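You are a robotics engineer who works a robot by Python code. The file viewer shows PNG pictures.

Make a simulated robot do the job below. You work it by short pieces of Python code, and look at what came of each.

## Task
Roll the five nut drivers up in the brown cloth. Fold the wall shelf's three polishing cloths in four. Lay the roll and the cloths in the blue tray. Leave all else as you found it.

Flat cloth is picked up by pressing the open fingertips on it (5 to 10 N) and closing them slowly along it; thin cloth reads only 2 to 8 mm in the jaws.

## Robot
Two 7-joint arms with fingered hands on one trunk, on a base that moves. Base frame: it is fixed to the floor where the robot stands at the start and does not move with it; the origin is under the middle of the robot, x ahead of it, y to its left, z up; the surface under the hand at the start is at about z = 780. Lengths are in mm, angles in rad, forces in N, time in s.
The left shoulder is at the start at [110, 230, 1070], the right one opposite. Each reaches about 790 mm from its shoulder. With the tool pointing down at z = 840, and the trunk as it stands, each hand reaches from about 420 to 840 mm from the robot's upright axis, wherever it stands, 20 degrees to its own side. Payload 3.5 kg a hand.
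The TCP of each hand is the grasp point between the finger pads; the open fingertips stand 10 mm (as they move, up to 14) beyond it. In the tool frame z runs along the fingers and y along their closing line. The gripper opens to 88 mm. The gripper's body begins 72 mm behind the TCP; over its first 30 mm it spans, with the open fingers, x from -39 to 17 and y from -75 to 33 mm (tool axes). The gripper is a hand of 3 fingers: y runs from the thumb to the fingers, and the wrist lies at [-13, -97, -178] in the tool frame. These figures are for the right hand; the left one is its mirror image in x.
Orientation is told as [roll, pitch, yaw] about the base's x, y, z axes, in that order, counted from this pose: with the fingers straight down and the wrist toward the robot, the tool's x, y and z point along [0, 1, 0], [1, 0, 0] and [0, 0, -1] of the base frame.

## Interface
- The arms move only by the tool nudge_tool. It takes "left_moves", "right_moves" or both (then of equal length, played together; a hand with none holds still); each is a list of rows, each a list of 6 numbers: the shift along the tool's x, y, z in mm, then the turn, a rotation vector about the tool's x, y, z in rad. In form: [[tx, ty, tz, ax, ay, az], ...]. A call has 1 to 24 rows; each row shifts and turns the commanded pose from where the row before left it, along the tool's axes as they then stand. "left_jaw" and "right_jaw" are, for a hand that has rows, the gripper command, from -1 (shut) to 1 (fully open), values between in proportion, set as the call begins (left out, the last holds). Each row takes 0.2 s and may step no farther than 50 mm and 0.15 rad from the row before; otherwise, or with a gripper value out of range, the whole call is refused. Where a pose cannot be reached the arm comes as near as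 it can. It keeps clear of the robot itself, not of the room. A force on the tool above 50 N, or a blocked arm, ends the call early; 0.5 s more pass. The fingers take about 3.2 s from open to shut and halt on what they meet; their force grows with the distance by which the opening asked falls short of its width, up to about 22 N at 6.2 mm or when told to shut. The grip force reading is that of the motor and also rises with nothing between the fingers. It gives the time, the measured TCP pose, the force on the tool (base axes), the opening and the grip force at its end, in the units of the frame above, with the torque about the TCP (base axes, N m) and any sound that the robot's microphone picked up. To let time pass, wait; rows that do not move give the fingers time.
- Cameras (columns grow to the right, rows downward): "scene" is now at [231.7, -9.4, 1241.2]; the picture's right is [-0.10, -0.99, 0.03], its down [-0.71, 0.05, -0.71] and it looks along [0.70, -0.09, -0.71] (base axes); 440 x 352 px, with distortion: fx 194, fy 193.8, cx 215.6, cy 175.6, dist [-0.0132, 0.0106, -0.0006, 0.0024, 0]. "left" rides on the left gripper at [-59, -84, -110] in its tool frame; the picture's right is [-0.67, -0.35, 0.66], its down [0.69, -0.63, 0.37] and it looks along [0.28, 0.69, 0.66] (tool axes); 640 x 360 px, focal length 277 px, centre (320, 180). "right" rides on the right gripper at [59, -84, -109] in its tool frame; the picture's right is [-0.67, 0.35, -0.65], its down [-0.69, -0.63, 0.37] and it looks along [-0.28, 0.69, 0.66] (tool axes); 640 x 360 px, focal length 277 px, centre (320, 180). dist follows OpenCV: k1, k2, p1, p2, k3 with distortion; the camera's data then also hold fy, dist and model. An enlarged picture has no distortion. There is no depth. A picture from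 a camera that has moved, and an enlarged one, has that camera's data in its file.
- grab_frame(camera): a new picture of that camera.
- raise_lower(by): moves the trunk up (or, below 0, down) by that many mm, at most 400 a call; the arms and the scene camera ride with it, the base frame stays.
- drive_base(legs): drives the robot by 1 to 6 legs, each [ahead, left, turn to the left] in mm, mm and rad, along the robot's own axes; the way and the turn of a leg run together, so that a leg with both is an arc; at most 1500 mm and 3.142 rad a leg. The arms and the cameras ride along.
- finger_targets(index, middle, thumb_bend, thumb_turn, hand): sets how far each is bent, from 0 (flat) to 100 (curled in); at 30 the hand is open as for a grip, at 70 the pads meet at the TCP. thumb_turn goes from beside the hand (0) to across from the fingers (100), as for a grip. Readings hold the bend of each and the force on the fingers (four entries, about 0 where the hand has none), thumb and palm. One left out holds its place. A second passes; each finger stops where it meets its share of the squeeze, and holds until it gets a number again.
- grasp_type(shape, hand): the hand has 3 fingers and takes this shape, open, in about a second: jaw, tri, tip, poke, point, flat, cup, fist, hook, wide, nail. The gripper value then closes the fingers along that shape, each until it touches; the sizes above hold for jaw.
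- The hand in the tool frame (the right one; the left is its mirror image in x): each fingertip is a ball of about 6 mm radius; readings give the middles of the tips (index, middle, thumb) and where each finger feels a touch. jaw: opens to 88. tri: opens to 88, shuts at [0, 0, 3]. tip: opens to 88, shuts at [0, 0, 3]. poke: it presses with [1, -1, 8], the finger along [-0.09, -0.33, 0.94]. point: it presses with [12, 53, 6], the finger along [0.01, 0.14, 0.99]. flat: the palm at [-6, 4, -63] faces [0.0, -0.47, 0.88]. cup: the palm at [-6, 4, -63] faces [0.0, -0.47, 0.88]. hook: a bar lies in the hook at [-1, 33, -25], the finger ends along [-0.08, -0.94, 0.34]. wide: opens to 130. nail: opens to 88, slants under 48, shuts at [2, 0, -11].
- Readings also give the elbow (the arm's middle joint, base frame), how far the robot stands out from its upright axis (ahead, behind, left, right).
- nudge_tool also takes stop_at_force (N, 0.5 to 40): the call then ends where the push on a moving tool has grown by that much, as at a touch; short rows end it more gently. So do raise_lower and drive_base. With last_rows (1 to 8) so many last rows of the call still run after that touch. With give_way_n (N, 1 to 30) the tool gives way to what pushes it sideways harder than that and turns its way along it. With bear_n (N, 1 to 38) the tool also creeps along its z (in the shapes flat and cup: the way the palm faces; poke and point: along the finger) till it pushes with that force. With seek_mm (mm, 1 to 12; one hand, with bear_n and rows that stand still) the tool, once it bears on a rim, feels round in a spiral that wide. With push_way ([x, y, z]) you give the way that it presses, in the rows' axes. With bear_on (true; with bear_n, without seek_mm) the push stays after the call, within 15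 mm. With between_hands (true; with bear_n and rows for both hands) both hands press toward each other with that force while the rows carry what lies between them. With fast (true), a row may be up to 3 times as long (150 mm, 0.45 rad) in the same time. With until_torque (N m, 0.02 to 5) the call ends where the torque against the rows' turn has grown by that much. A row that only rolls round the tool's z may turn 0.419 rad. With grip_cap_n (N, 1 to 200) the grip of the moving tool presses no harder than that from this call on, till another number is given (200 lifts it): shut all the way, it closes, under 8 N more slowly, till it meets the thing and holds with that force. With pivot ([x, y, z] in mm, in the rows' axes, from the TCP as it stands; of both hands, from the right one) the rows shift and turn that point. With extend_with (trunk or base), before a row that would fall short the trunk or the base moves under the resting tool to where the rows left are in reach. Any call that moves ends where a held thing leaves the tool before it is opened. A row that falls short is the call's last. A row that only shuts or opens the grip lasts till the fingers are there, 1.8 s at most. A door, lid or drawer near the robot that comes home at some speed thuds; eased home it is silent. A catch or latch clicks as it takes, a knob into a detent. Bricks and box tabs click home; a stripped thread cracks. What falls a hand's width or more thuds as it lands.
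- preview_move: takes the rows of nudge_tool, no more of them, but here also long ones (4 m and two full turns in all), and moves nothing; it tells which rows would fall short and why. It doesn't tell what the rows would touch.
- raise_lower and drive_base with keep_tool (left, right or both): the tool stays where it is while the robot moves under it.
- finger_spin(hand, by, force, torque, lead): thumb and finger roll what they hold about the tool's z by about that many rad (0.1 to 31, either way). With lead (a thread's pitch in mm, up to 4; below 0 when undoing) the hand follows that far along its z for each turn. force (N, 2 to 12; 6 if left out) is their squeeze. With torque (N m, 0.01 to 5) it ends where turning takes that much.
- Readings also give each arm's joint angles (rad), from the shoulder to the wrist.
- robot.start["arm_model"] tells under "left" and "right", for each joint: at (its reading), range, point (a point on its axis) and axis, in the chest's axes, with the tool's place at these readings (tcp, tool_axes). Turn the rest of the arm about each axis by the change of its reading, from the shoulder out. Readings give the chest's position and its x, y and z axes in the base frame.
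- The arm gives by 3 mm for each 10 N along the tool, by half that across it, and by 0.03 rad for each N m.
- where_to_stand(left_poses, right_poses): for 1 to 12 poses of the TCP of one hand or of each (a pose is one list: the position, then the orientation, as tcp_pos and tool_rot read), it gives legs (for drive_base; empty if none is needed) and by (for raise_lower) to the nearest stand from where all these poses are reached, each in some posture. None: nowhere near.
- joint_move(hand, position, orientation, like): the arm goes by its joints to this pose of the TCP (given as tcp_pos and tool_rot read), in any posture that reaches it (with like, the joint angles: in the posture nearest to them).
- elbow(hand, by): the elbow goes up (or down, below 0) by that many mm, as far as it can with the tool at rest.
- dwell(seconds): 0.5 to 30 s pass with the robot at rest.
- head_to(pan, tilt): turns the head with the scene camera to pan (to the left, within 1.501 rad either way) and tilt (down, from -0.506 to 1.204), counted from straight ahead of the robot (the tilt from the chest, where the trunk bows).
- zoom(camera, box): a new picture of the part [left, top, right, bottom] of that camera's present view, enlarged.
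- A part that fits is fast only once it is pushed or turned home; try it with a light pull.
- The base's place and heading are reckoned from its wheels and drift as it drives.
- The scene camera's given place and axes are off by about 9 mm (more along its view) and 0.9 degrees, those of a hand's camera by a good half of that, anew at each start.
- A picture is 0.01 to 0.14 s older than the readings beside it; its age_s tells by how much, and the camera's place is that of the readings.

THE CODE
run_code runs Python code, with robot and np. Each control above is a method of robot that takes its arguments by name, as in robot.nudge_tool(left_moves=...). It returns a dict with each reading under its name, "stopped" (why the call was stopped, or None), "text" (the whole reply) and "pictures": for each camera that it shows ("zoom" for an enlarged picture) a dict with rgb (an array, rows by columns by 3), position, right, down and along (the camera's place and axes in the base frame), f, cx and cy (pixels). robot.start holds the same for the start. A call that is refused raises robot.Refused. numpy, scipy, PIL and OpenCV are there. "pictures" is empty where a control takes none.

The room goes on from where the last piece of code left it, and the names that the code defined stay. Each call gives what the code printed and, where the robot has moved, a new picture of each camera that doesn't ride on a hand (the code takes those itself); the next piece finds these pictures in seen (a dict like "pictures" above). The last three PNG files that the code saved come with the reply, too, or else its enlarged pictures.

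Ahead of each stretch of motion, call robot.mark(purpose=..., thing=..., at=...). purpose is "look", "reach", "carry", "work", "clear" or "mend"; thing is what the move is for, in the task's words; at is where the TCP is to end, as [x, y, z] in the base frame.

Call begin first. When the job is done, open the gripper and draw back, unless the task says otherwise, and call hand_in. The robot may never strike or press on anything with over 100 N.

Request:
begin()

```text
The code runs in /workdir/runs/start0.
clock: 0.0
left_tcp_pos: [497.8, 283.3, 1274.7]
left_tool_rot: [-0.002, 0.0, 0.002]
left_wrist_force: [0.0, 0.0, 0.0]
left_moment: [0.0, 0.0, 0.0]
left_finger_gap: 87.6
left_grip_force: 0.1
left_shape: jaw
left_bend: [30.0, 30.0, 30.0, 97.0]
left_finger forces: [0.1, 0.0, 0.1, 0.0, 0.0, 0.0]
left_fingertips: [[-5.2, 48.9, 2.1], [9.5, 49.9, 2.8], [0.2, -49.6, 0.7]]
left_joint angles: [2.409, 1.36, -1.086, 1.412, 2.564, -2.428, 1.552]
left_elbow: [263.0, 429.0, 1239.0]
right_tcp_pos: [329.5, -94.7, 1322.6]
right_tool_rot: [0.0, 0.002, 0.0]
right_wrist_force: [0.0, 0.0, 0.0]
right_moment: [0.0, 0.0, 0.0]
right_finger_gap: 87.6
right_grip_force: 0.1
right_shape: jaw
right_bend: [30.0, 30.0, 30.0, 97.0]
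right_finger forces: [0.1, 0.0, 0.0, 0.0, 0.0, 0.0]
right_fingertips: [[4.7, 49.8, 2.3], [-8.6, 49.8, 3.0], [0.2, -49.9, 1.5]]
right_joint angles: [2.967, 1.075, -1.346, 1.552, -2.119, 2.56, -2.964]
right_elbow: [208.0, -342.0, 1337.0]
trunk travel left (down, up): [-136.0, 319.0]
robot x, y, heading: [-0.7, 0.4, -0.003]
stands out: [560.0, 240.0, 500.0, 410.0]
chest position: [53.2, 0.6, 1050.9]
chest axes: [[0.9637, -0.0002, -0.2671], [0.0, 1.0, -0.0006], [0.2671, 0.0006, 0.9637]]
head pan, tilt: [-0.099, 0.518]
at 0 s; pictures: scene
```

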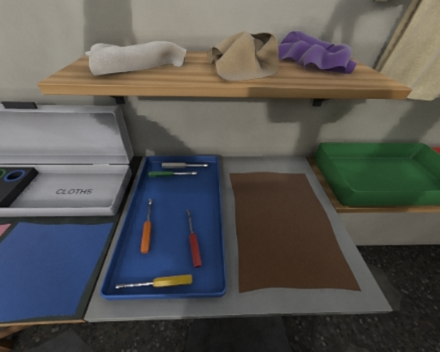

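```python
import numpy as np, json
from PIL import Image
print(robot.start.keys())
for k,v in robot.start.items():
    if k not in('pictures',): print(k, v)
p=robot.start['pictures']['scene']
print({k:v for k,v in p.items() if k!='rgb'})
z=robot.zoom(camera='scene',box=[0,0,440,352])
print({k:v for k,v in z['pictures']['zoom'].items() if k!='rgb'}, z['pictures']['zoom']['rgb'].shape)
z=robot.zoom(camera='scene',box=[70,10,380,110])
z=robot.zoom(camera='scene',box=[90,140,400,330])
```

```text
dict_keys(['stopped', 'text', 'clock', 'left_tcp_pos', 'left_tool_rot', 'left_wrist_force', 'left_moment', 'left_finger_gap', 'left_grip_force', 'left_shape', 'left_bend', 'left_finger forces', 'left_fingertips', 'left_joint angles', 'left_elbow', 'right_tcp_pos', 'right_tool_rot', 'right_wrist_force', 'right_moment', 'right_finger_gap', 'right_grip_force', 'right_shape', 'right_bend', 'right_finger forces', 'right_fingertips', 'right_joint angles', 'right_elbow', 'trunk travel left (down, up)', 'robot x, y, heading', 'stands out', 'chest position', 'chest axes', 'head pan, tilt', 'pictures', 'arm_model'])
stopped None
text clock: 0.0
left_tcp_pos: [497.8, 283.3, 1274.7]
left_tool_rot: [-0.002, 0.0, 0.002]
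left_wrist_force: [0.0, 0.0, 0.0]
left_moment: [0.0, 0.0, 0.0]
left_finger_gap: 87.6
left_grip_force: 0.1
left_shape: jaw
left_bend: [30.0, 30.0, 30.0, 97.0]
left_finger forces: [0.1, 0.0, 0.1, 0.0, 0.0, 0.0]
left_fingertips: [[-5.2, 48.9, 2.1], [9.5, 49.9, 2.8], [0.2, -49.6, 0.7]]
left_joint angles: [2.409, 1.36, -1.086, 1.412, 2.564, -2.428, 1.552]
left_elbow: [263.0, 429.0, 1239.0]
right_tcp_pos: [329.5, -94.7, 1322.6]
right_tool_rot: [0.0, 0.002, 0.0]
right_wrist_force: [0.0, 0.0, 0.0]
right_moment: [0.0, 0.0, 0.0]
right_finger_gap: 87.6
right_grip_force: 0.1
right_shape: jaw
right_bend: [30.0, 30.0, 30.0, 97.0]
right_finger forces: [0.1, 0.0, 0.0, 0.0, 0.0, 0.0]
right_fingertips: [[4.7, 49.8, 2.3], [-8.6, 49.8, 3.0], [0.2, -49.9, 1.5]]
right_joint angles: [2.967, 1.075, -1.346, 1.552, -2.119, 2.56, -2.964]
right_elbow: [208.0, -342.0, 1337.0]
trunk travel left (down, up): [-136.0, 319.0]
robot x, y, heading: [-0.7, 0.4, -0.003]
stands out: [560.0, 240.0, 500.0, 410.0]
chest position: [53.2, 0.6, 1050.9]
chest axes: [[0.9637, -0.0002, -0.2671], [0.0, 1.0, -0.0006], [0.2671, 0.0006, 0.9637]]
head pan, tilt: [-0.099, 0.518]
clock 0.0
left_tcp_pos [497.8, 283.3, 1274.7]
left_tool_rot [-0.002, 0.0, 0.002]
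left_wrist_force [0.0, 0.0, 0.0]
left_moment [0.0, 0.0, 0.0]
left_finger_gap 87.6
left_grip_force 0.1
left_shape jaw
left_bend [30.0, 30.0, 30.0, 97.0]
left_finger forces [0.1, 0.0, 0.1, 0.0, 0.0, 0.0]
left_fingertips [[-5.2, 48.9, 2.1], [9.5, 49.9, 2.8], [0.2, -49.6, 0.7]]
left_joint angles [2.409, 1.36, -1.086, 1.412, 2.564, -2.428, 1.552]
left_elbow [263.0, 429.0, 1239.0]
right_tcp_pos [329.5, -94.7, 1322.6]
right_tool_rot [0.0, 0.002, 0.0]
right_wrist_force [0.0, 0.0, 0.0]
right_moment [0.0, 0.0, 0.0]
right_finger_gap 87.6
right_grip_force 0.1
right_shape jaw
right_bend [30.0, 30.0, 30.0, 97.0]
right_finger forces [0.1, 0.0, 0.0, 0.0, 0.0, 0.0]
right_fingertips [[4.7, 49.8, 2.3], [-8.6, 49.8, 3.0], [0.2, -49.9, 1.5]]
right_joint angles [2.967, 1.075, -1.346, 1.552, -2.119, 2.56, -2.964]
right_elbow [208.0, -342.0, 1337.0]
trunk travel left (down, up) [-136.0, 319.0]
robot x, y, heading [-0.7, 0.4, -0.003]
stands out [560.0, 240.0, 500.0, 410.0]
chest position [53.2, 0.6, 1050.9]
chest axes [[0.9637, -0.0002, -0.2671], [0.0, 1.0, -0.0006], [0.2671, 0.0006, 0.9637]]
head pan, tilt [-0.099, 0.518]
arm_model {'left': {'at': [2.40925, 1.36014, -1.08629, 1.41215, 2.56459, -2.42705, 1.55247], 'range': [[-1.15192, 2.96706], [-0.40143, 2.56563], [-2.56563, 2.56563], [0.03491, 2.51327], [-2.86234, 2.86234], [-2.86234, 2.86234], [-3.00197, 3.00197]], 'point': [[36.3, 172.4, 0.6], [49.5, 229.5, 33.9], [78.8, 295.1, 88.7], [152.1, 428.5, 237.3], [180.4, 401.8, 324.9], [222.5, 294.5, 481.4], [266.2, 294.5, 448.1]], 'axis': [[0.0011, -0.9552, -0.2961], [-0.7457, -0.1981, 0.6361], [-0.3247, -0.7257, -0.6066], [0.9309, -0.1317, -0.3408], [-0.2167, 0.5522, -0.8051], [-0.9229, -0.0172, -0.3847], [-0.7949, 0.0, 0.6067]], 'slides': [False, False, False, False, False, False, False], 'tcp':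 [363.8, 281.7, 336.3], 'tool_axes': [[-0.0009, 1.0, -0.0012], [0.963, 0.0012, 0.2697], [0.2697, -0.0009, -0.9629]]}, 'right': {'at': [2.96723, 1.0753, -1.34582, 1.55142, -2.11796, 2.56057, -2.96392], 'range': [[-1.15192, 2.96706], [-0.40143, 2.56563], [-2.56563, 2.56563], [0.03491, 2.51327], [-2.86234, 2.86234], [-2.86234, 2.86234], [-3.00197, 3.00197]], 'point': [[36.3, -173.6, 0.4], [39.7, -229.4, 38.1], [50.6, -271.0, 117.6], [73.1, -343.0, 316.5], [67.5, -277.7, 386.5], [47.9, -109.4, 481.8], [91.6, -109.3, 448.3]], 'axis': [[-0.0008, -0.9555, 0.295], [0.9854, -0.051, -0.1625], [0.1211, -0.4614, 0.8789], [-0.9873, -0.1479, 0.0583], [-0.1007, 0.8657, 0.4904], [0.3035, 0.8533, -0.424], [0.794, 0.0017, -0.608]], 'slides': [False, False, False, False, False, False, False], 'tcp': [188.9, -96.3, 336.5], 'tool_axes': [[-0.0008, 1.0, 0.0018], [0.9634, 0.0003, 0.2682], [0.2682, 0.0019, -0.9634]]}}
{'position': array([ 231.7,   -9.4, 1241.2]), 'right': array([-0.0964, -0.995 ,  0.0273]), 'down': array([-0.7072,  0.0492, -0.7053]), 'along': array([ 0.7004, -0.0873, -0.7084]), 'f': 194.0, 'cx': 215.6, 'cy': 175.6, 'fy': 193.8, 'dist': array([-0.0132,  0.0106, -0.0006,  0.0024,  0.    ]), 'model': 'radial', 'age_s': 0.024}
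{'position': array([ 231.7,   -9.4, 1241.2]), 'right': array([-0.0964, -0.995 ,  0.0273]), 'down': array([-0.7072,  0.0492, -0.7053]), 'along': array([ 0.7004, -0.0873, -0.7084]), 'f': 192.3, 'cx': 217.4, 'cy': 174.6, 'age_s': 0.024} (351, 440, 3)
at 0 s; pictures: 002_zoom.png, 003_zoom.png, 004_zoom.png
```

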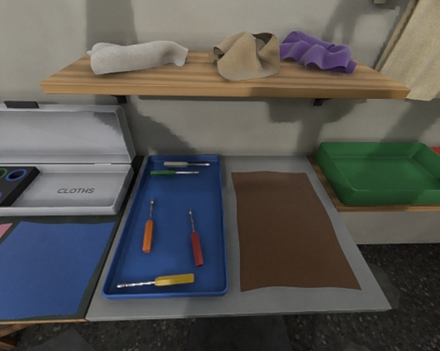

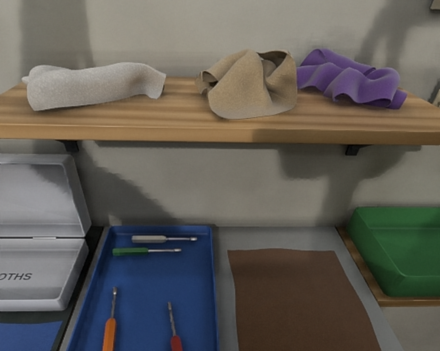

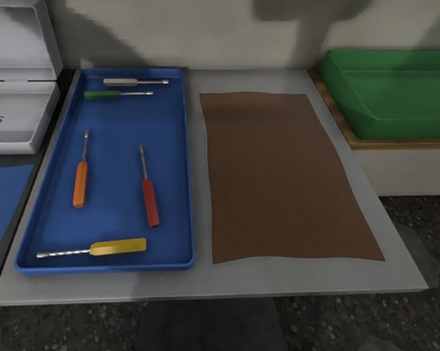

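```python
import cv2
from scipy.spatial.transform import Rotation as Rot
def grab(cam):
    r=robot.grab_frame(camera=cam); return r['pictures'][cam]
def save(p,name):
    Image.fromarray(p['rgb'] if isinstance(p,dict) else p).save(name)
L=grab('left'); Rr=grab('right')
for p in (L,Rr): print({k:v for k,v in p.items() if k!='rgb'})
save(L,'l.png'); save(Rr,'r.png')
```

```text
{'position': array([ 413.8,  224.7, 1384.8]), 'right': array([-0.3479, -0.6724, -0.6533]), 'down': array([-0.6305,  0.6835, -0.3678]), 'along': array([ 0.6938,  0.284 , -0.6618]), 'f': 277.4, 'cx': 320.0, 'cy': 180.0, 'age_s': 0.045}
{'position': array([ 245.7,  -36.8, 1432.2]), 'right': array([ 0.3503, -0.6695,  0.6551]), 'down': array([-0.6299, -0.686 , -0.3641]), 'along': array([ 0.6932, -0.2851, -0.662 ]), 'f': 277.4, 'cx': 320.0, 'cy': 180.0, 'age_s': 0.03}
at 0 s; pictures: l.png, r.png
```

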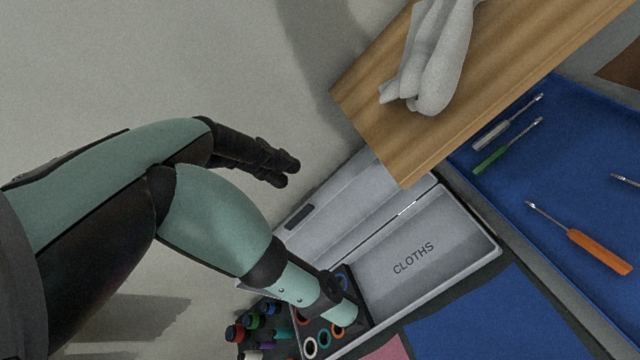

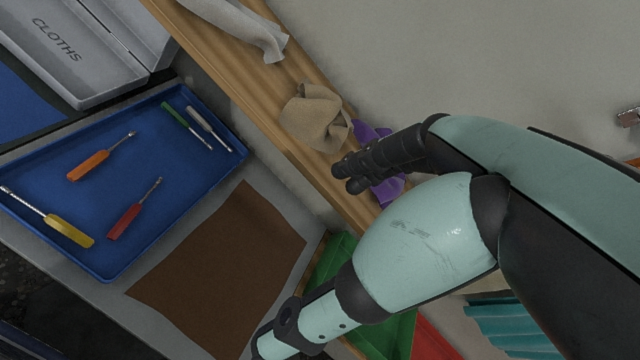

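```python
def ray(p,u,v):
    if 'dist' in p:
        K=np.array([[p['f'],0,p['cx']],[0,p.get('fy',p['f']),p['cy']],[0,0,1]])
        x,y=cv2.undistortPoints(np.array([[[u,v]]],float),K,np.array(p['dist'],float))[0,0]
    else:
        x=(u-p['cx'])/p['f']; y=(v-p['cy'])/p.get('fy',p['f'])
    d=np.array(p['along'])+x*np.array(p['right'])+y*np.array(p['down'])
    return np.array(p['position'],float), d/np.linalg.norm(d)
def onz(p,u,v,z):
    o,d=ray(p,u,v); return o+d*(z-o[2])/d[2]
def proj(p,P):
    P=np.asarray(P,float); q=P-np.array(p['position'])
    Z=q@np.array(p['along']); x=q@np.array(p['right'])/Z; y=q@np.array(p['down'])/Z
    if 'dist' in p:
        k1,k2,p1,p2,k3=p['dist']; r2=x*x+y*y; s=1+k1*r2+k2*r2**2+k3*r2**3
        x,y=x*s+2*p1*x*y+p2*(r2+2*x*x), y*s+p1*(r2+2*y*y)+2*p2*x*y
    u=p['f']*x+p['cx']; v=p.get('fy',p['f'])*y+p['cy']
    u=np.where(Z>1,u,-1e4); v=np.where(Z>1,v,-1e4)
    return np.stack([u,v],-1)
def tri(*obs):
    A=np.zeros((3,3)); b=np.zeros(3); rs=[]
    for p,u,v in obs:
        o,d=ray(p,u,v); M=np.eye(3)-np.outer(d,d); A+=M; b+=M@o; rs.append((o,M))
    X=np.linalg.solve(A,b)
    return X, [round(float(np.linalg.norm(M@(X-o))),1) for o,M in rs]
def ortho(p,z,x0,x1,y0,y1,s=2.0,grid=50,name=None):
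    # up = +x, left = +y
    xs=x1-(np.arange(int((x1-x0)*s))+.5)/s; ys=y1-(np.arange(int((y1-y0)*s))+.5)/s
    X,Y=np.meshgrid(xs,ys,indexing='ij'); P=np.stack([X,Y,np.full_like(X,z)],-1)
    uv=proj(p,P).astype(np.float32)
    im=cv2.remap(p['rgb'],uv[...,0]-0.5,uv[...,1]-0.5,cv2.INTER_CUBIC)
    if grid:
        ov=im.copy()
        for x in range(int(np.ceil(x0/grid))*grid,int(x1)+1,grid):
            r=int((x1-x)*s); cv2.line(ov,(0,r),(im.shape[1],r),(255,255,255),1)
        for y in range(int(np.ceil(y0/grid))*grid,int(y1)+1,grid):
            c=int((y1-y)*s); cv2.line(ov,(c,0),(c,im.shape[0]),(255,255,255),1)
        im=cv2.addWeighted(ov,0.25,im,0.75,0)
        for x in range(int(np.ceil(x0/grid))*grid,int(x1)+1,grid):
            r=int((x1-x)*s); cv2.putText(im,str(x),(2,r-2),0,0.4,(255,255,0),1)
        for y in range(int(np.ceil(y0/grid))*grid,int(y1)+1,grid):
            c=int((y1-y)*s); cv2.putText(im,str(y),(c+2,12),0,0.4,(0,255,255),1)
    if name: save(im,name)
    return im
def zoom(cam,box):
    return robot.zoom(camera=cam,box=[int(b) for b in box])['pictures']['zoom']
def mosaic(cam,box,nx,ny):
    l,t,r,b=box; out=[]
    for i in range(nx):
        for j in range(ny):
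            w=(r-l)/nx; h=(b-t)/ny
            out.append(zoom(cam,[l+i*w,t+j*h,l+(i+1)*w,t+(j+1)*h]))
    return out
S0=grab('scene')
za=zoom('scene',[90,140,240,310]); zb=zoom('right',[0,70,260,290]); zc=zoom('left',[440,60,640,300])
for z in (za,zb,zc): print(z['rgb'].shape,{k:v for k,v in z.items() if k!='rgb'})
```

```text
(351, 440, 3) {'position': array([ 231.7,   -9.4, 1241.2]), 'right': array([-0.0964, -0.995 ,  0.0273]), 'down': array([-0.7072,  0.0492, -0.7053]), 'along': array([ 0.7004, -0.0873, -0.7084]), 'f': 396.8, 'cx': 324.9, 'cy': 73.2, 'age_s': 0.024}
(360, 640, 3) {'position': array([ 245.7,  -36.8, 1432.2]), 'right': array([ 0.3503, -0.6695,  0.6551]), 'down': array([-0.6299, -0.686 , -0.3641]), 'along': array([ 0.6932, -0.2851, -0.662 ]), 'f': 453.9, 'cx': 523.6, 'cy': 180.0, 'age_s': 0.03}
(360, 640, 3) {'position': array([ 413.8,  224.7, 1384.8]), 'right': array([-0.3479, -0.6724, -0.6533]), 'down': array([-0.6305,  0.6835, -0.3678]), 'along': array([ 0.6938,  0.284 , -0.6618]), 'f': 416.1, 'cx': 160.0, 'cy': 180.0, 'age_s': 0.045}
at 0 s; pictures: 008_zoom.png, 009_zoom.png, 010_zoom.png
```

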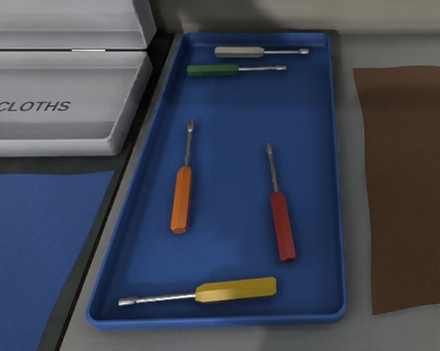

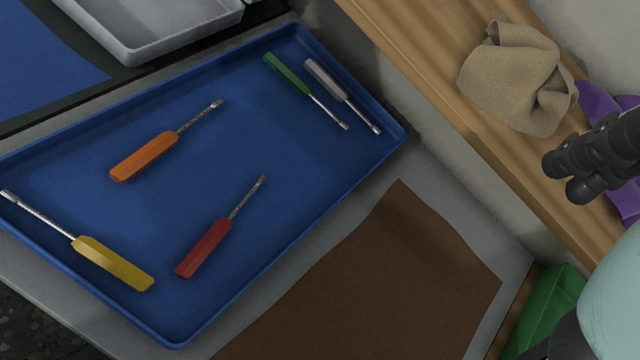

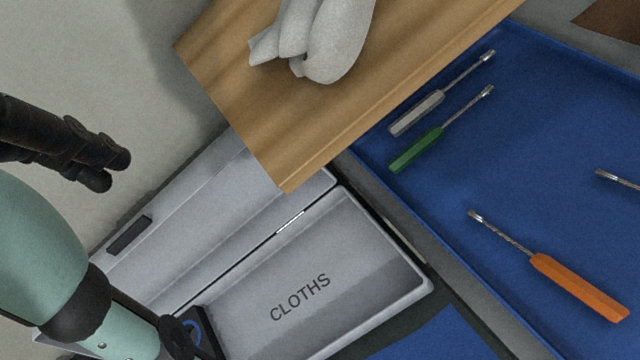

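```python
pts={'orange tip':[(za,191,122),(zb,221,101),(zc,469,212)],
'orange butt':[(za,178,231),(zb,114,178),(zc,626,315)],
'green tip':[(za,286,68),(zb,348,128),(zc,492,86)],
'green butt':[(za,187,71),(zb,266,56),(zc,392,168)],
'grey tip':[(za,308,51),(zb,379,133),(zc,493,52)],
'grey butt':[(za,215,52),(zb,307,63),(zc,391,131)],
'red tip':[(za,268,144),(zb,265,177),(zc,596,171)],
'red butt':[(za,288,260),(zb,181,274)],
'yellow tip':[(za,119,302),(zb,1,191)],
'yellow butt':[(za,276,286),(zb,149,286)],
'brown far left':[(za,354,68),(zb,398,179),(zc,570,21)],
}
for k,o in pts.items():
    X,e=tri(*o); print(k,X.round(0),e, tri(*o[1:])[0].round(0) if len(o)>2 else '')
print('shelf front left top',tri((S0,38,83),(L,404,186)))
print('shelf back left',tri((S0,86,54),(L,329,92)))
ortho(S0,780,250,850,-600,600,s=1,name='o1.png')
ortho(Rr,780,250,850,-600,600,s=1,name='o2.png')
ortho(L,780,250,850,-600,600,s=1,name='o3.png');
```

```text
orange tip [614. 141. 767.] [1.1, 3.3, 3.7] [613. 141. 771.]
orange butt [448. 130. 775.] [3.9, 3.8, 7.6] [449. 129. 780.]
green tip [726.  -1. 765.] [4.3, 4.6, 4.0] [719.   2. 779.]
green butt [722. 161. 769.] [2.1, 4.0, 5.9] [720. 160. 775.]
grey tip [763. -41. 766.] [3.2, 3.8, 2.9] [758. -38. 775.]
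grey butt [771. 121. 765.] [1.8, 4.2, 5.8] [768. 121. 771.]
red tip [569.  26. 765.] [2.5, 2.5, 4.7] [568.  27. 770.]
red butt [412.   6. 742.] [1.5, 1.5] 
yellow tip [372. 178. 780.] [0.3, 0.3] 
yellow butt [381.  19. 753.] [0.8, 0.8] 
brown far left [ 733. -121.  747.] [3.6, 4.8, 4.7] [ 728. -117.  758.]
shelf front left top (array([ 595.66435486,  253.26665721, 1112.74122557]), [1.9, 1.9])
shelf back left (array([ 826.15072877,  252.85405807, 1110.5800061 ]), [10.5, 10.5])
at 0 s; pictures: o1.png, o2.png, o3.png
```

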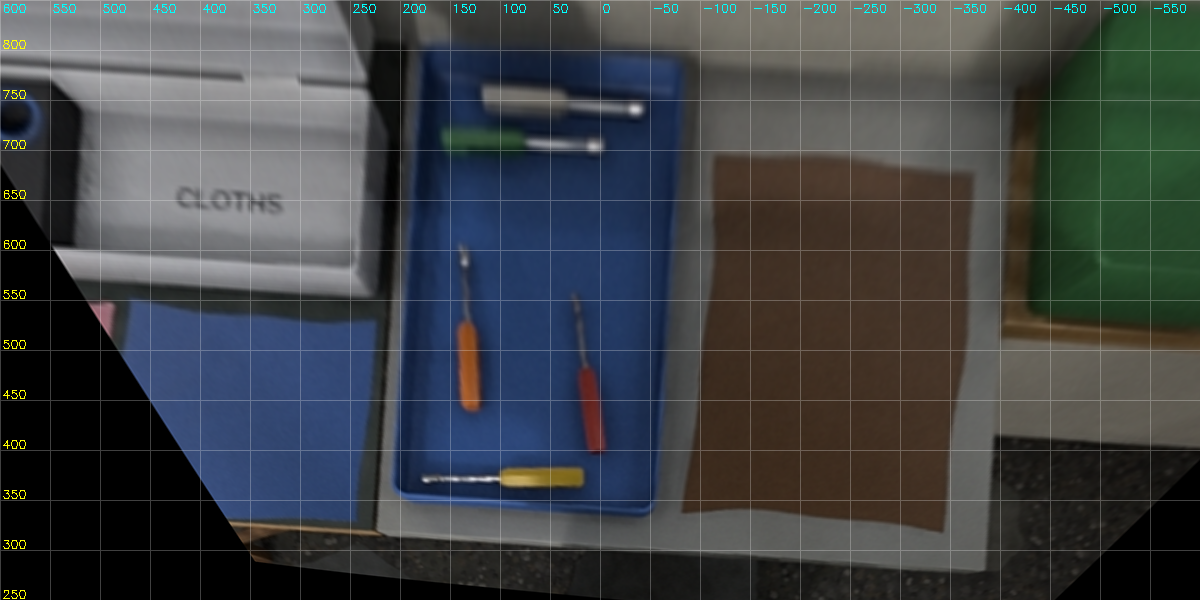

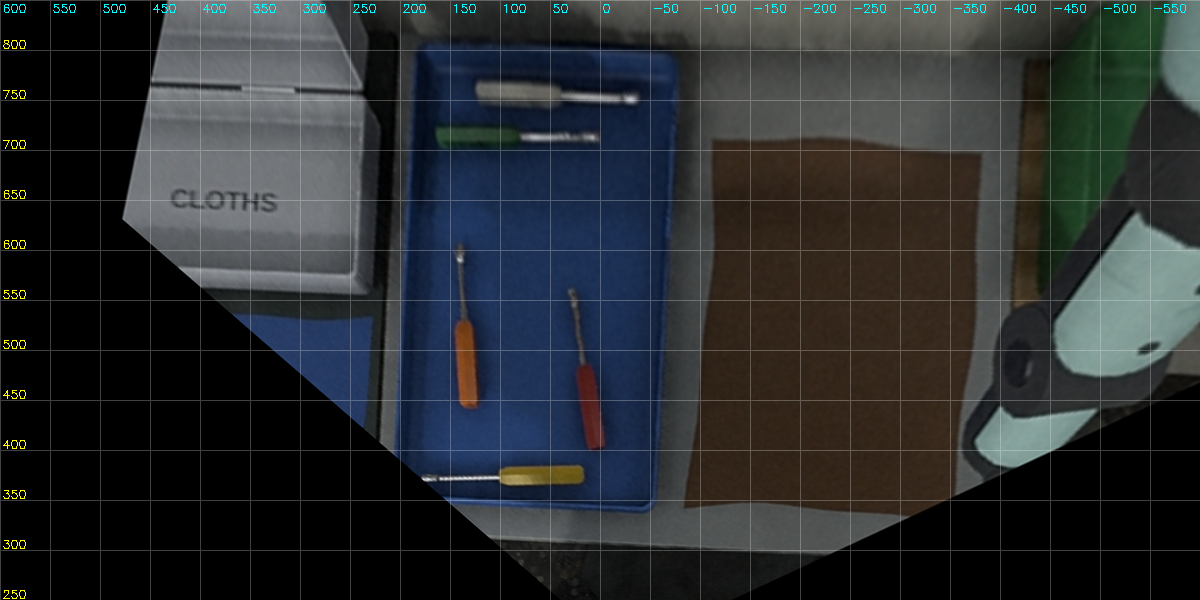

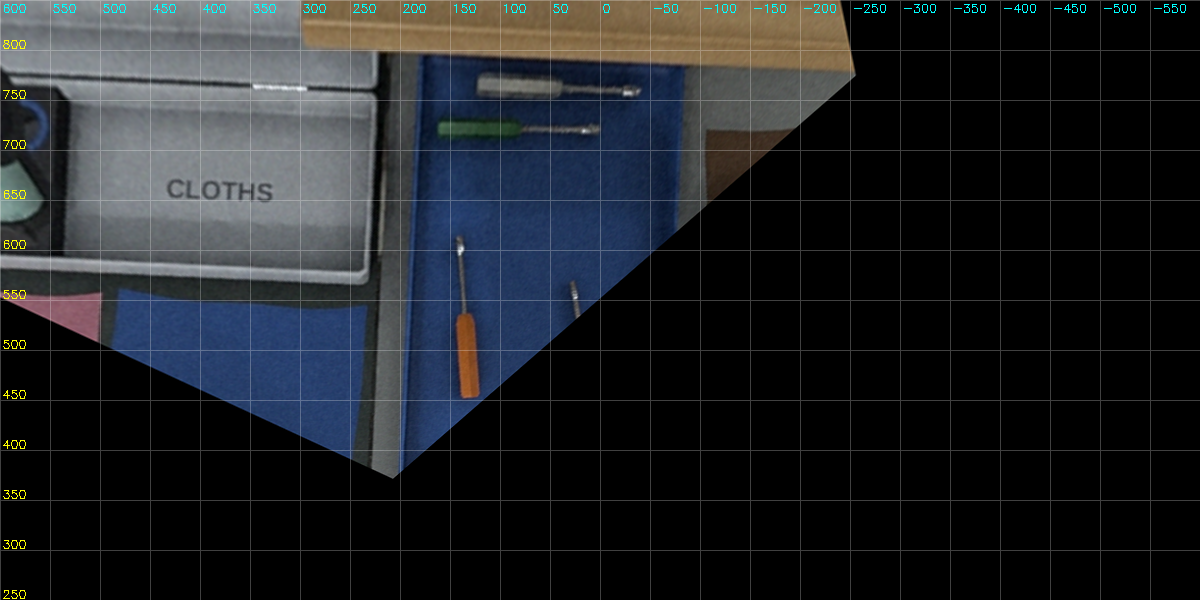

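```python
c1=zoom('scene',[80,15,195,100]); c2=zoom('scene',[200,15,295,95]); c3=zoom('scene',[270,15,365,95])
c4=zoom('left',[340,0,520,125]); c5=zoom('right',[160,0,320,80]); c6=zoom('right',[260,70,420,170])
save(np.hstack([c1['rgb'],c2['rgb'],c3['rgb']]),'a.png')
save(np.vstack([c4['rgb'],c5['rgb'],c6['rgb']]),'b.png')
```

```text
at 0 s; pictures: a.png, b.png
```

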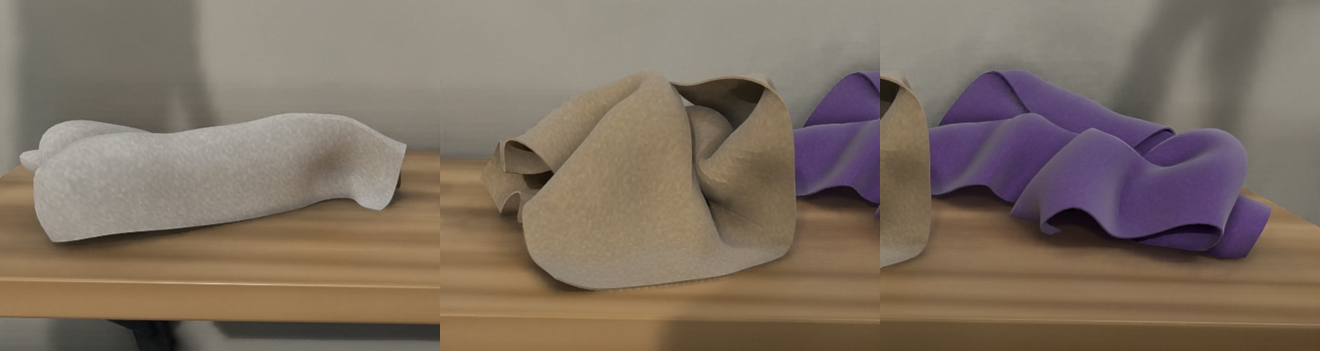

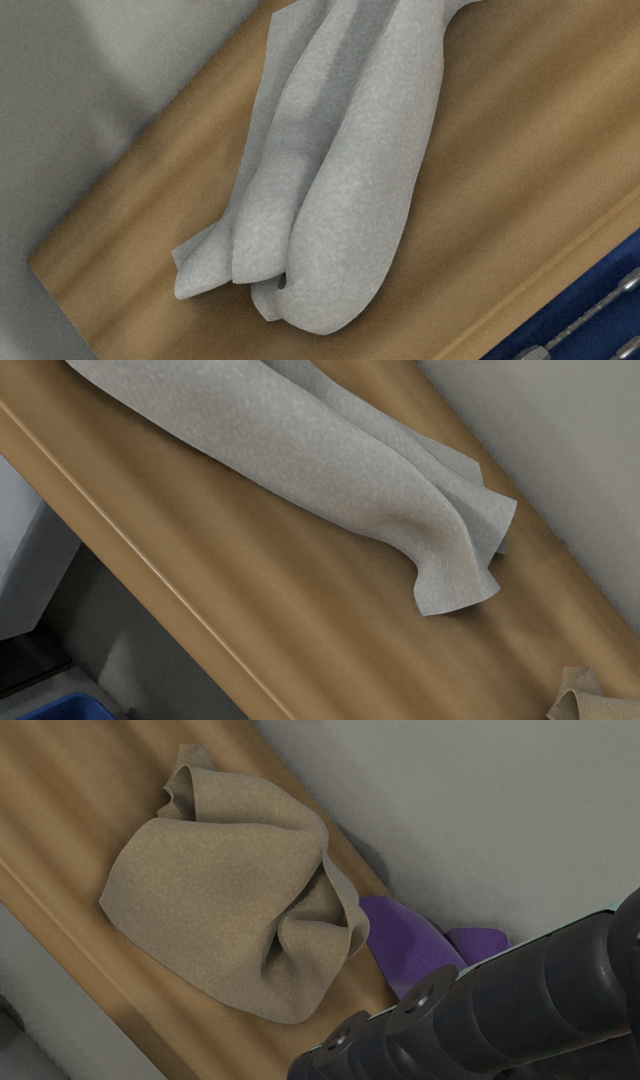

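```python
from scipy.optimize import least_squares
from scipy.interpolate import CubicSpline, PchipInterpolator
from scipy.spatial.transform import Slerp
AM=robot.start['arm_model']
R0=np.array([[0,1,0],[1,0,0],[0,0,-1.]]).T
def RPY(r=0,p=0,y=0): return Rot.from_euler('xyz',[r,p,y]).as_matrix()@R0
def toRPY(R): return Rot.from_matrix(R@R0.T).as_euler('xyz')
D=np.pi/180
ST=dict(robot.start)
def upd(r):
    for k,v in r.items():
        if k not in('pictures',): ST[k]=v
    return r
def pose(h): return np.array(ST[h+'_tcp_pos'],float), RPY(*ST[h+'_tool_rot'])
def chest(): return np.array(ST['chest position'],float), np.array(ST['chest axes'],float).T
def fk(h,q,ch=None):
    m=AM[h]; R=np.eye(3); t=np.zeros(3); pts=[]
    for i in range(7):
        a=np.array(m['axis'][i]); p=np.array(m['point'][i])
        pts.append(R@p+t)
        Ri=Rot.from_rotvec(a/np.linalg.norm(a)*(q[i]-m['at'][i])).as_matrix()
        t=R@(p-Ri@p)+t; R=R@Ri
    P=R@np.array(m['tcp'])+t; T=R@np.array(m['tool_axes']).T
    c,C=ch or chest()
    return C@P+c, C@T, np.array(pts)@C.T+c
def ik(h,P,R,q0,ch=None,w=0.5):
    lo,hi=np.array(AM[h]['range']).T
    def f(q):
        p,T,_=fk(h,q,ch)
        return np.r_[p-P,200*Rot.from_matrix(T@R.T).as_rotvec(),w*(q-q0)]
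    s=least_squares(f,np.clip(q0,lo+.021,hi-.021),bounds=(lo+.02,hi-.02),max_nfev=60)
    return s.x, np.linalg.norm(s.fun[:6])
for h in('left','right'):
    p,T,pts=fk(h,ST[h+'_joint angles']); print(p.round(1),toRPY(T).round(3)); print(pts.round(0))
def rows_from(P0,Rs0,poses):
    rows=[]; p,R=P0,Rs0
    for P,T in poses:
        rows.append([float(x) for x in np.r_[R.T@(P-p),Rot.from_matrix(R.T@T).as_rotvec()]]); p,R=P,T
    return rows
def prev(h,poses):
    r=robot.preview_move(**{h+'_moves':rows_from(*pose(h),poses)}); return r['text']
print(prev('left',[(np.array([480,200,950.]),RPY()),(np.array([710,120,800.]),RPY()),(np.array([755,80,780.]),RPY())]))
print(prev('right',[(np.array([450,-200,950.]),RPY()),(np.array([450,-200,780.]),RPY())]))
print(robot.where_to_stand(left_poses=[[755,80,775,0,0,0],[375,60,775,0,0,0],[440,-200,775,0,0,0]])['text'])
print(robot.where_to_stand(left_poses=[[350,-160,775,0,0,0],[700,-160,775,0,0,0]],right_poses=[[350,-290,775,0,0,0],[700,-290,775,0,0,0]])['text'])
```

```text
[ 493.7  282.7 1277.6] [-0.    -0.003  0.001]
[[  88.  173. 1042.]
 [ 110.  230. 1070.]
 [ 153.  296. 1115.]
 [ 263.  429. 1239.]
 [ 314.  403. 1316.]
 [ 396.  295. 1455.]
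 [ 429.  295. 1411.]]
[ 325.4  -95.5 1324.7] [ 0.    -0.002  0.   ]
[[  88. -173. 1042.]
 [ 102. -229. 1077.]
 [ 133. -270. 1151.]
 [ 208. -342. 1337.]
 [ 222. -277. 1405.]
 [ 228. -108. 1502.]
 [ 261. -108. 1458.]]
every row is in reach
left fingertips at the last pose, as now bent (base frame): [[803.0, 74.0, 780.0], [804.0, 88.0, 779.0], [704.0, 79.0, 781.0]]
right hand would fall short: row 2 (row 2: joint 5 at its end (1 is at the shoulder); short by 29.0 mm and 0.0 rad; another posture of the arm reaches the last pose; with extend_with the robot looks for a place from which the rows are in reach)
right fingertips at the last pose, as now bent (base frame): [[498.0, -195.0, 779.0], [499.0, -209.0, 778.0], [399.0, -200.0, 780.0]]
legs: [[75.0, 0.0, 0.0], [0.0, 0.0, -0.524]]
by: 100.0
legs: [[0.0, -225.0, 0.0]]
by: 0.0
at 0 s; pictures: scene
```

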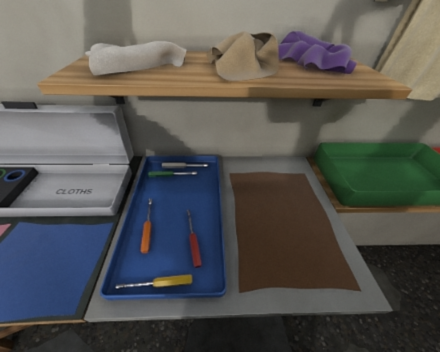

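```python
np.set_printoptions(suppress=True,precision=2,linewidth=160)
rng=np.random.default_rng(0)
def sols(h,P,R,ch=None,n=40):
    lo,hi=np.array(AM[h]['range']).T; out=[]
    for i in range(n):
        q0=lo+(hi-lo)*rng.random(7)
        q,e=ik(h,P,R,q0,ch,w=0.01)
        if e<1: out.append(q)
    return out
for h,P in(('left',[500,70,780]),('right',[500,-70,780])):
    ss=sols(h,np.array(P,float),RPY(),n=30)
    ss.sort(key=lambda q:(np.sign(q[5]),q[2]))
    print(h)
    for q in ss: print(q, fk(h,q)[2][3].round(0))
```

```text
left
[ 2.33  0.58 -2.35  2.09  1.07 -0.97  2.65] [ 383.  234. 1201.]
[ 2.19  0.7  -2.18  2.09  1.13 -1.15  2.53] [ 393.  276. 1170.]
[ 1.13  0.7  -0.97  2.09  1.19 -2.08  2.05] [346. 360. 906.]
[ 1.12  0.69 -0.95  2.09  1.19 -2.09  2.04] [344. 358. 901.]
[ 0.8   0.33 -0.56  2.08  0.98 -2.34  1.7 ] [279. 289. 802.]
[ 0.71  0.17 -0.44  2.07  0.83 -2.35  1.51] [252. 251. 780.]
[ 0.7   0.13 -0.42  2.07  0.79 -2.34  1.45] [246. 241. 777.]
[ 0.67  0.08 -0.39  2.07  0.73 -2.33  1.39] [238. 228. 773.]
[ 0.55 -0.38 -0.13  2.06  0.2  -2.07  0.75] [179. 109. 780.]
[ 2.16  0.71 -2.15  2.09 -2.64  1.18 -1.27] [ 394.  282. 1164.]
[ 1.79  0.85 -1.72  2.1  -2.83  1.53 -1.7 ] [ 394.  344. 1077.]
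[ 1.76  0.85 -1.69  2.1  -2.84  1.55 -1.73] [ 393.  347. 1071.]
[ 0.62 -0.1  -0.28  2.06  2.04  2.26  2.66] [213. 183. 767.]
right
[ 2.2   0.69 -2.18  2.09  1.13 -1.14  2.53] [ 392. -274. 1171.]
[ 2.03  0.79 -1.99  2.1   1.17 -1.32  2.44] [ 397. -311. 1133.]
[ 1.62  0.86 -1.52  2.1   1.22 -1.67  2.27] [ 388. -359. 1036.]
[ 1.48  0.84 -1.36  2.1   1.22 -1.79  2.21] [ 380. -366. 1000.]
[ 1.26  0.77 -1.12  2.1   1.21 -1.97  2.12] [ 361. -367.  943.]
[ 1.23  0.76 -1.08  2.1   1.21 -2.    2.11] [ 358. -365.  934.]
[ 1.19  0.73 -1.04  2.09  1.2  -2.03  2.08] [ 353. -363.  922.]
[ 0.83  0.39 -0.6   2.08  1.02 -2.32  1.76] [ 288. -302.  812.]
[ 0.63 -0.04 -0.31  2.06  0.59 -2.29  1.22] [ 220. -196.  768.]
[ 0.57 -0.27 -0.19  2.06  0.33 -2.16  0.91] [ 191. -139.  772.]
[ 0.56 -0.35 -0.14  2.06  0.24 -2.1   0.79] [ 182. -118.  778.]
[ 2.29  0.62 -2.29  2.09 -2.6   1.03 -1.09] [ 387. -249. 1191.]
[ 2.25  0.65 -2.25  2.09 -2.61  1.08 -1.15] [ 389. -260. 1184.]
[ 1.81  0.85 -1.75  2.1  -2.81  1.51 -1.68] [ 395. -341. 1083.]
[ 0.89  0.46 -0.68  2.08  2.55  2.28 -2.97] [ 302. -319.  830.]
[ 0.75  0.24 -0.49  2.07  2.29  2.35  2.98] [ 263. -268.  788.]
[ 0.7   0.13 -0.42  2.07  2.19  2.34  2.86] [ 247. -242.  777.]
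[ 0.67  0.07 -0.38  2.07  2.15  2.33  2.8 ] [ 237. -227.  773.]
[ 0.55 -0.36 -0.14  2.06  1.94  2.09  2.49] [ 181. -115.  779.]
at 0 s; pictures: none, as the robot has not moved
```

```python
robot.mark(purpose='look',thing='floor to the right of the robot',at=ST['right_tcp_pos'])
r=upd(robot.head_to(pan=-0.9,tilt=0.8)); print(r['head pan, tilt'], r['clock'])
```

```text
[-0.901, 0.798] 1.5
at 2 s; pictures: scene
```

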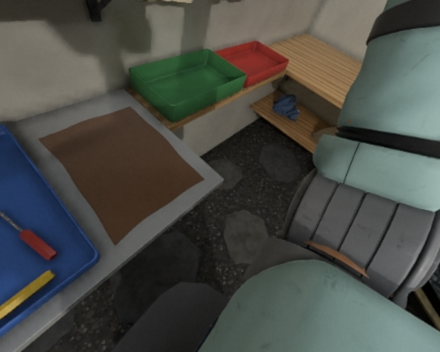

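```python
robot.mark(purpose='reach',thing='nut drivers',at=[500,55,1275])
r=upd(robot.drive_base(legs=[[0,-200,-0.06]])); print(r['stopped'], r['robot x, y, heading'])
r=upd(robot.head_to(pan=0.15,tilt=0.72)); print(r['text'])
S1=grab('scene'); L1=grab('left'); R1=grab('right')
ortho(S1,765,250,850,-450,300,s=1.5,name='o1.png'); ortho(L1,765,250,850,-450,300,s=1.5,name='o2.png');ortho(R1,765,250,850,-450,300,s=1.5,name='o3.png');
```

```text
None [-4.5, -200.1, -0.058]
clock: 5.4
left_tcp_pos: [506.3, 54.2, 1274.8]
left_tool_rot: [-0.003, 0.002, -0.056]
left_wrist_force: [-2.1, 0.7, 0.6]
left_moment: [-0.19, -0.18, 0.17]
left_finger_gap: 87.6
left_grip_force: 0.0
left_shape: jaw
left_bend: [30.0, 30.0, 30.0, 97.0]
left_finger forces: [0.1, 0.1, 0.0, 0.0, 0.0, 0.1]
left_fingertips: [[-5.2, 48.9, 2.1], [9.5, 49.9, 2.8], [0.2, -49.6, 0.7]]
left_joint angles: [2.409, 1.36, -1.087, 1.41, 2.566, -2.428, 1.552]
left_elbow: [280.0, 213.0, 1239.0]
right_tcp_pos: [316.5, -313.5, 1322.5]
right_tool_rot: [0.0, 0.003, -0.058]
right_wrist_force: [0.5, -2.5, -0.2]
right_moment: [0.3, -0.07, 0.19]
right_finger_gap: 87.8
right_grip_force: 0.0
right_shape: jaw
right_bend: [30.0, 30.0, 30.0, 97.0]
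right_finger forces: [0.0, 0.0, 0.0, 0.0, 0.1, 0.0]
right_fingertips: [[4.7, 49.8, 2.3], [-8.6, 49.8, 3.0], [0.2, -49.9, 1.5]]
right_joint angles: [2.967, 1.075, -1.347, 1.55, -2.117, 2.56, -2.965]
right_elbow: [181.0, -553.0, 1337.0]
trunk travel left (down, up): [-136.0, 319.0]
robot x, y, heading: [-4.5, -199.9, -0.058]
stands out: [560.0, 240.0, 500.0, 410.0]
chest position: [46.0, -202.4, 1050.9]
chest axes: [[0.9621, -0.0555, -0.2671], [0.0574, 0.9983, -0.0006], [0.2667, -0.0148, 0.9637]]
head pan, tilt: [0.148, 0.719]
at 5 s; pictures: scene, o1.png, o2.png, o3.png
```

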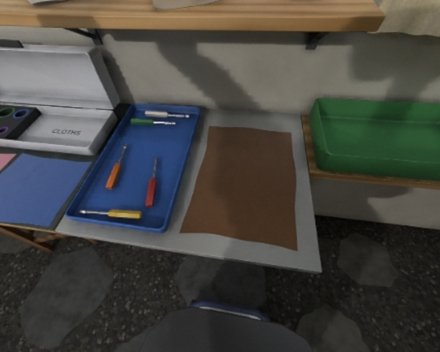

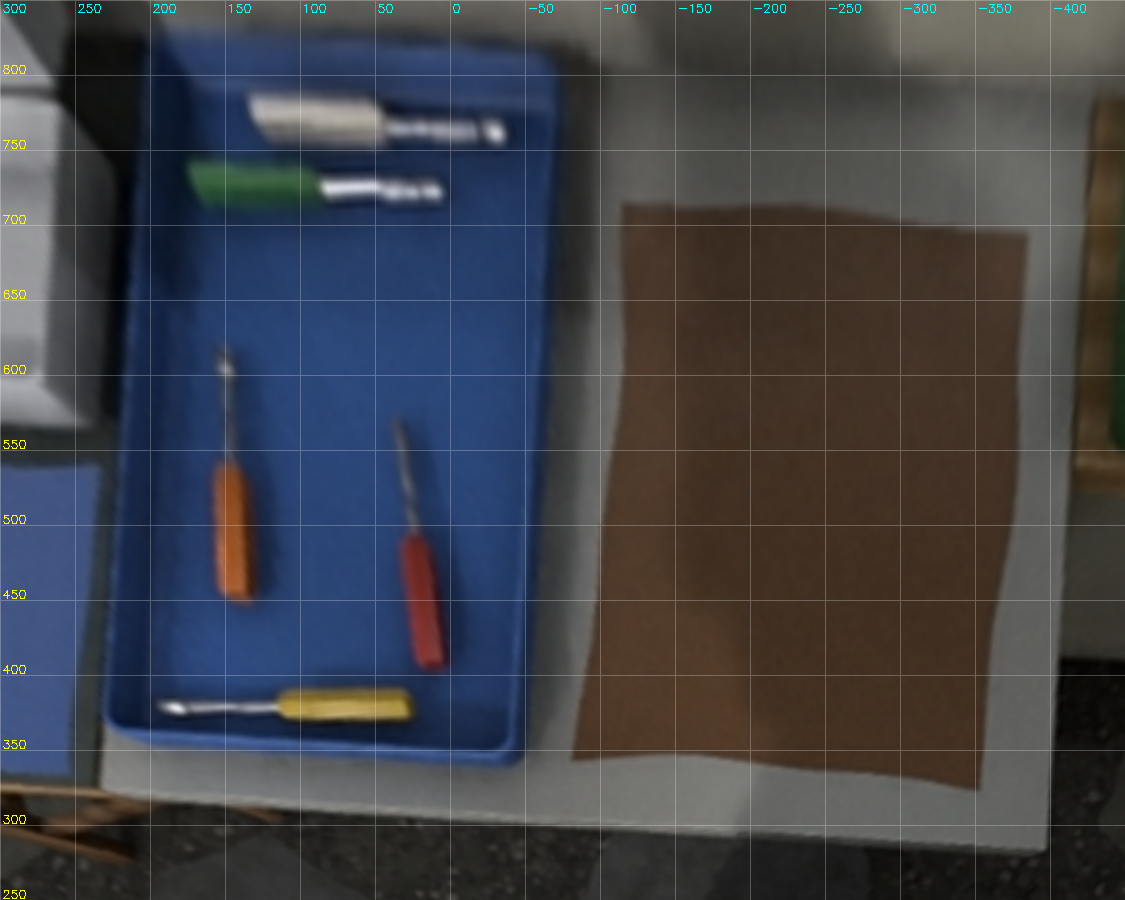

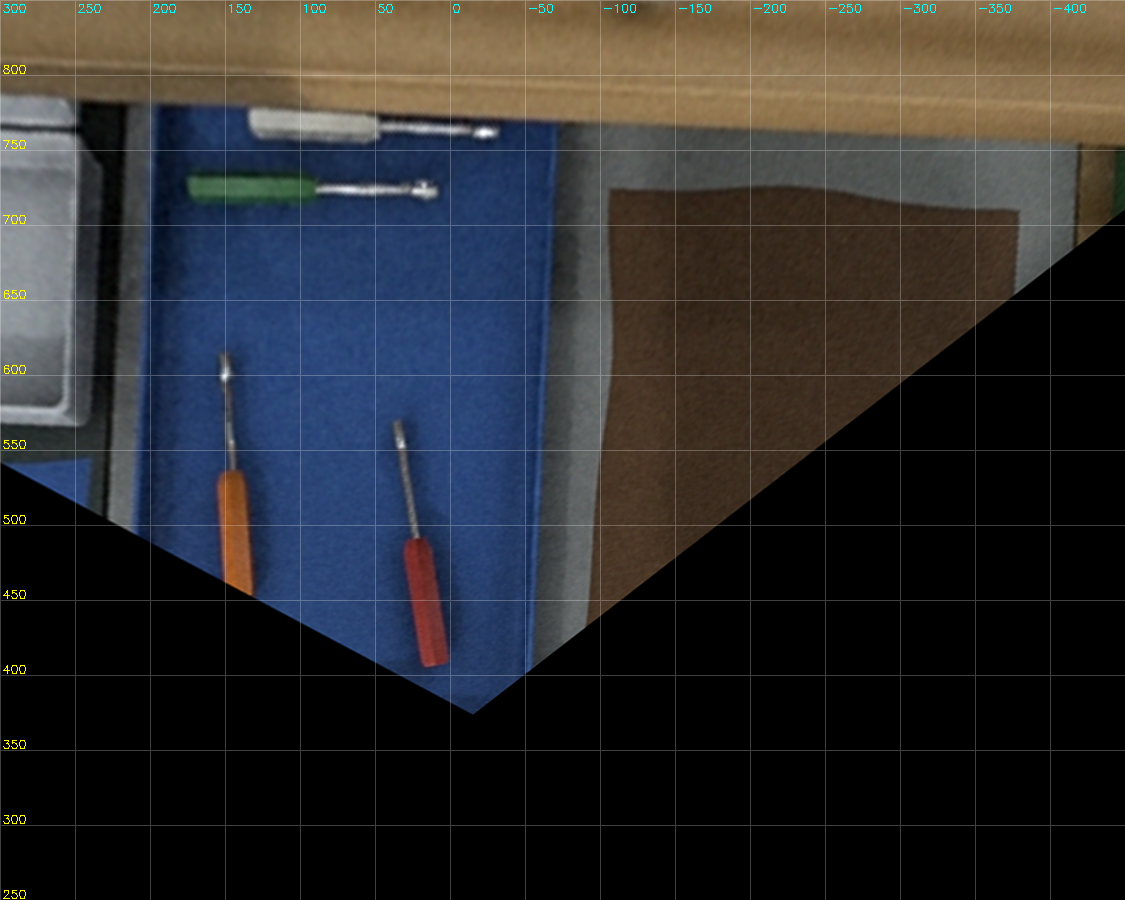

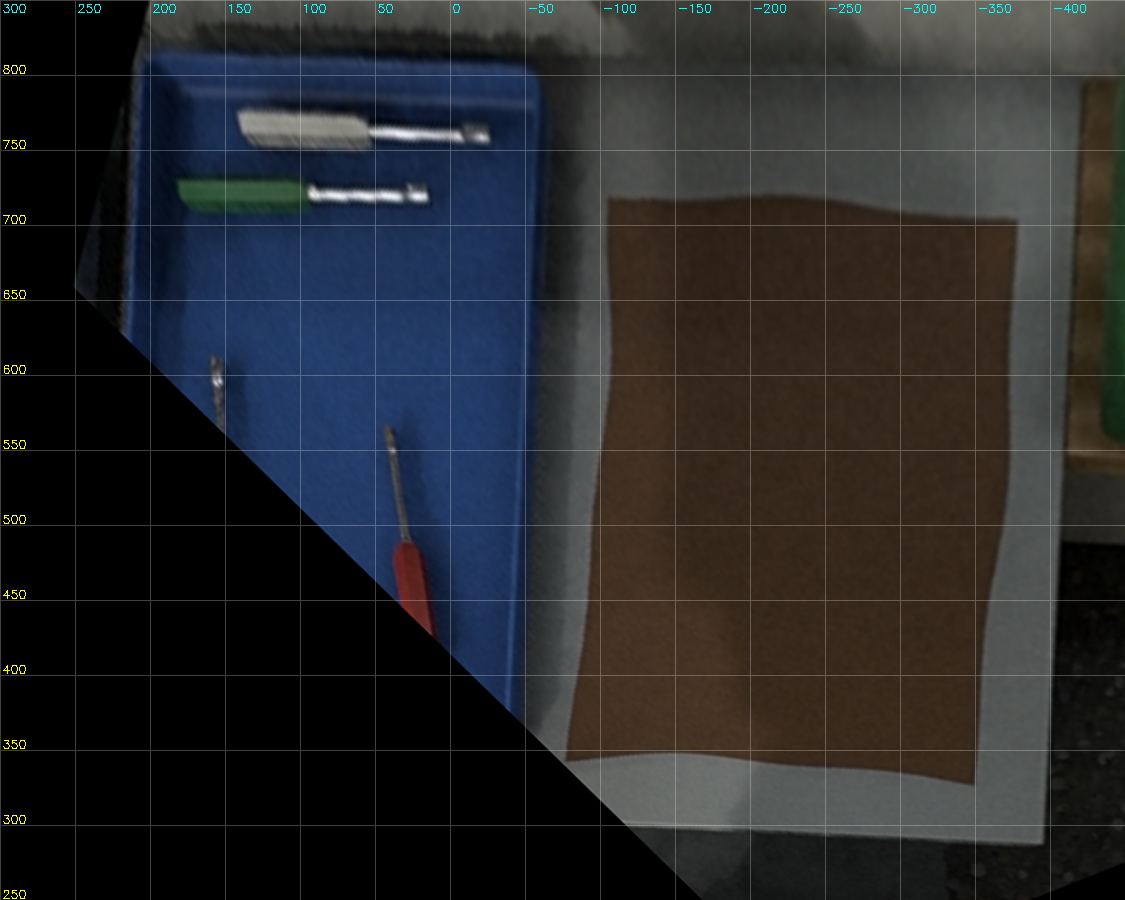

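```python
def jawv(g): return float(np.clip(g/44-1,-1,1))
def mkpath(start,wps,n=None,v=38,w=0.12,ease=True):
    Ps=np.array([start[0]]+[np.array(a,float) for a,b in wps]); Rs=[start[1]]+[b for a,b in wps]
    d=[max(np.linalg.norm(Ps[i+1]-Ps[i])/v,np.linalg.norm(Rot.from_matrix(Rs[i].T@Rs[i+1]).as_rotvec())/w,0.05) for i in range(len(wps))]
    s=np.r_[0,np.cumsum(d)]
    f=PchipInterpolator(s,Ps) if len(wps)>1 else (lambda t:Ps[0]+np.outer(t/s[-1],Ps[1]-Ps[0]))
    sl=Slerp(s,Rot.from_matrix(np.array(Rs)))
    if n is None: n=max(1,int(np.ceil(s[-1]))+(2 if ease and s[-1]>1.5 else 0))
    wt=np.ones(n)
    if ease and n>=4: wt[0]=wt[-1]=0.4; wt[1]=wt[-2]=0.8
    t=np.clip(np.cumsum(wt)/wt.sum()*s[-1],0,s[-1])
    return list(zip(f(t),sl(t).as_matrix()))
def brief(r):
    o='t=%.1f stopped=%s'%(r['clock'],r.get('stopped'))
    for h in('left','right'):
        o+='\n %s p=%s rpy=%s F=%s gap=%s gf=%s ff=%s q=%s el=%s'%(h[0],r[h+'_tcp_pos'],(np.array(r[h+'_tool_rot'])/D).round(1),r[h+'_wrist_force'],r[h+'_finger_gap'],r[h+'_grip_force'],r[h+'_finger forces'],np.array(r[h+'_joint angles']).round(2),r[h+'_elbow'])
    return o
def extra(r):
    keys=set(r.keys()); return '\n'.join(l for l in r['text'].split('\n') if l.split(':')[0] not in robot.start)
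PIC={}
def plan(left=None,right=None,n=None,v=38,w=0.12,ease=True):
    W={h:x for h,x in(('left',left),('right',right)) if x is not None}
    if n is None: n=max(len(mkpath(pose(h),x,None,v,w,ease)) for h,x in W.items())
    while True:
        rows={h:rows_from(*pose(h),mkpath(pose(h),x,n,v,w,ease)) for h,x in W.items()}
        if all(np.linalg.norm(q[:3])<=49.5 and np.linalg.norm(q[3:])<=0.148 for R_ in rows.values() for q in R_): break
        n+=1
    return rows,n
def check(rows):
    n=len(next(iter(rows.values())))
    if n>24:
        k=int(np.ceil(n/24)); rr={}
        for h,R_ in rows.items():
            p,T=pose(h); ps=[]
            for q in R_:
                p=p+T@np.array(q[:3]); T=T@Rot.from_rotvec(q[3:]).as_matrix(); ps.append((p,T))
            rr[h]=rows_from(*pose(h),ps[::-1][::k][::-1])
        rows=rr
    t=robot.preview_move(**{h+'_moves':x for h,x in rows.items()})['text']
    return ('every row is in reach' in t), t
def go(left=None,right=None,lg=None,rg=None,n=None,v=38,w=0.12,ease=True,hold=0,force=False,quiet=False,**kw):
    rows,n=plan(left,right,n,v,w,ease)
    ok,t=check(rows)
    if not ok:
        print('PREVIEW:',t)
        if not force: raise RuntimeError('not in reach')
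    for h in rows: rows[h]=rows[h]+[[0]*6]*hold
    n+=hold
    for i in range(0,n,24):
        a={h+'_moves':x[i:i+24] for h,x in rows.items()}
        if lg is not None and i==0: a['left_jaw']=jawv(lg)
        if rg is not None and i==0: a['right_jaw']=jawv(rg)
        r=upd(robot.nudge_tool(**a,**kw)); PIC.update(r['pictures'])
        e=extra(r)
        if e.strip(): print('>>',e)
        if r['stopped']: break
    if not quiet: print(brief(r))
    return r
def grip(lg=None,rg=None,n=1,quiet=False,**kw):
    a={}
    if lg is not None: a['left_moves']=[[0]*6]*n; a['left_jaw']=jawv(lg)
    if rg is not None: a['right_moves']=[[0]*6]*n; a['right_jaw']=jawv(rg)
    r=upd(robot.nudge_tool(**a,**kw)); PIC.update(r['pictures'])
    e=extra(r)
    if e.strip(): print('>>',e)
    if not quiet: print(brief(r))
    return r
V=lambda *a: np.array(a,float)
for nm,wp in (('yellow',[(V(420,80,1000),RPY()),(V(380,85,830),RPY()),(V(380,85,780),RPY()),(V(380,0,850),RPY()),(V(385,-245,800),RPY(0,0,-.06))]),):
    print(check(plan(left=wp)[0]))
robot.mark(purpose='reach',thing='yellow nut driver',at=[380,85,783])
r=go(left=[(V(420,78,1000),RPY()),(V(381,85,835),RPY())],lg=34,v=45)
print(r['left_fingertips'], r['pictures'].keys())
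L2=grab('left'); save(L2,'l.png')
ortho(L2,776,320,480,-30,230,s=4,grid=20,name='o1.png');
```

```text
(False, 'left hand would fall short: row 6, 7, 8, 9, 10, 11, 12, 13 (row 6: joint 4 at its end (1 is at the shoulder); short by 45.0 mm and 0.0 rad; another posture of the arm reaches the last pose; with extend_with the robot looks for a place from which the rows are in reach)\nleft fingertips at the last pose, as now bent (base frame): [[432.0, -253.0, 799.0], [434.0, -240.0, 798.0], [334.0, -242.0, 800.0]]')
PREVIEW: left hand would fall short: row 11, 12, 13 (row 11: joint 1, 4 at its end (1 is at the shoulder); short by 41.0 mm and 0.0 rad; the last pose is in reach with the trunk moved by 50.0 mm; with extend_with the robot looks for a place from which the rows are in reach)
left fingertips at the last pose, as now bent (base frame): [[429.0, 79.0, 835.0], [430.0, 93.0, 834.0], [330.0, 84.0, 835.0]]
Traceback (most recent call last):
  File "code10", line 73, in <module>
    r=go(left=[(V(420,78,1000),RPY()),(V(381,85,835),RPY())],lg=34,v=45)
  File "code10", line 47, in go
    if not force: raise RuntimeError('not in reach')
                  ^^^^^^^^^^^^^^^^^^^^^^^^^^^^^^^^^^
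RuntimeError: not in reach
at 5 s; pictures: scene
```

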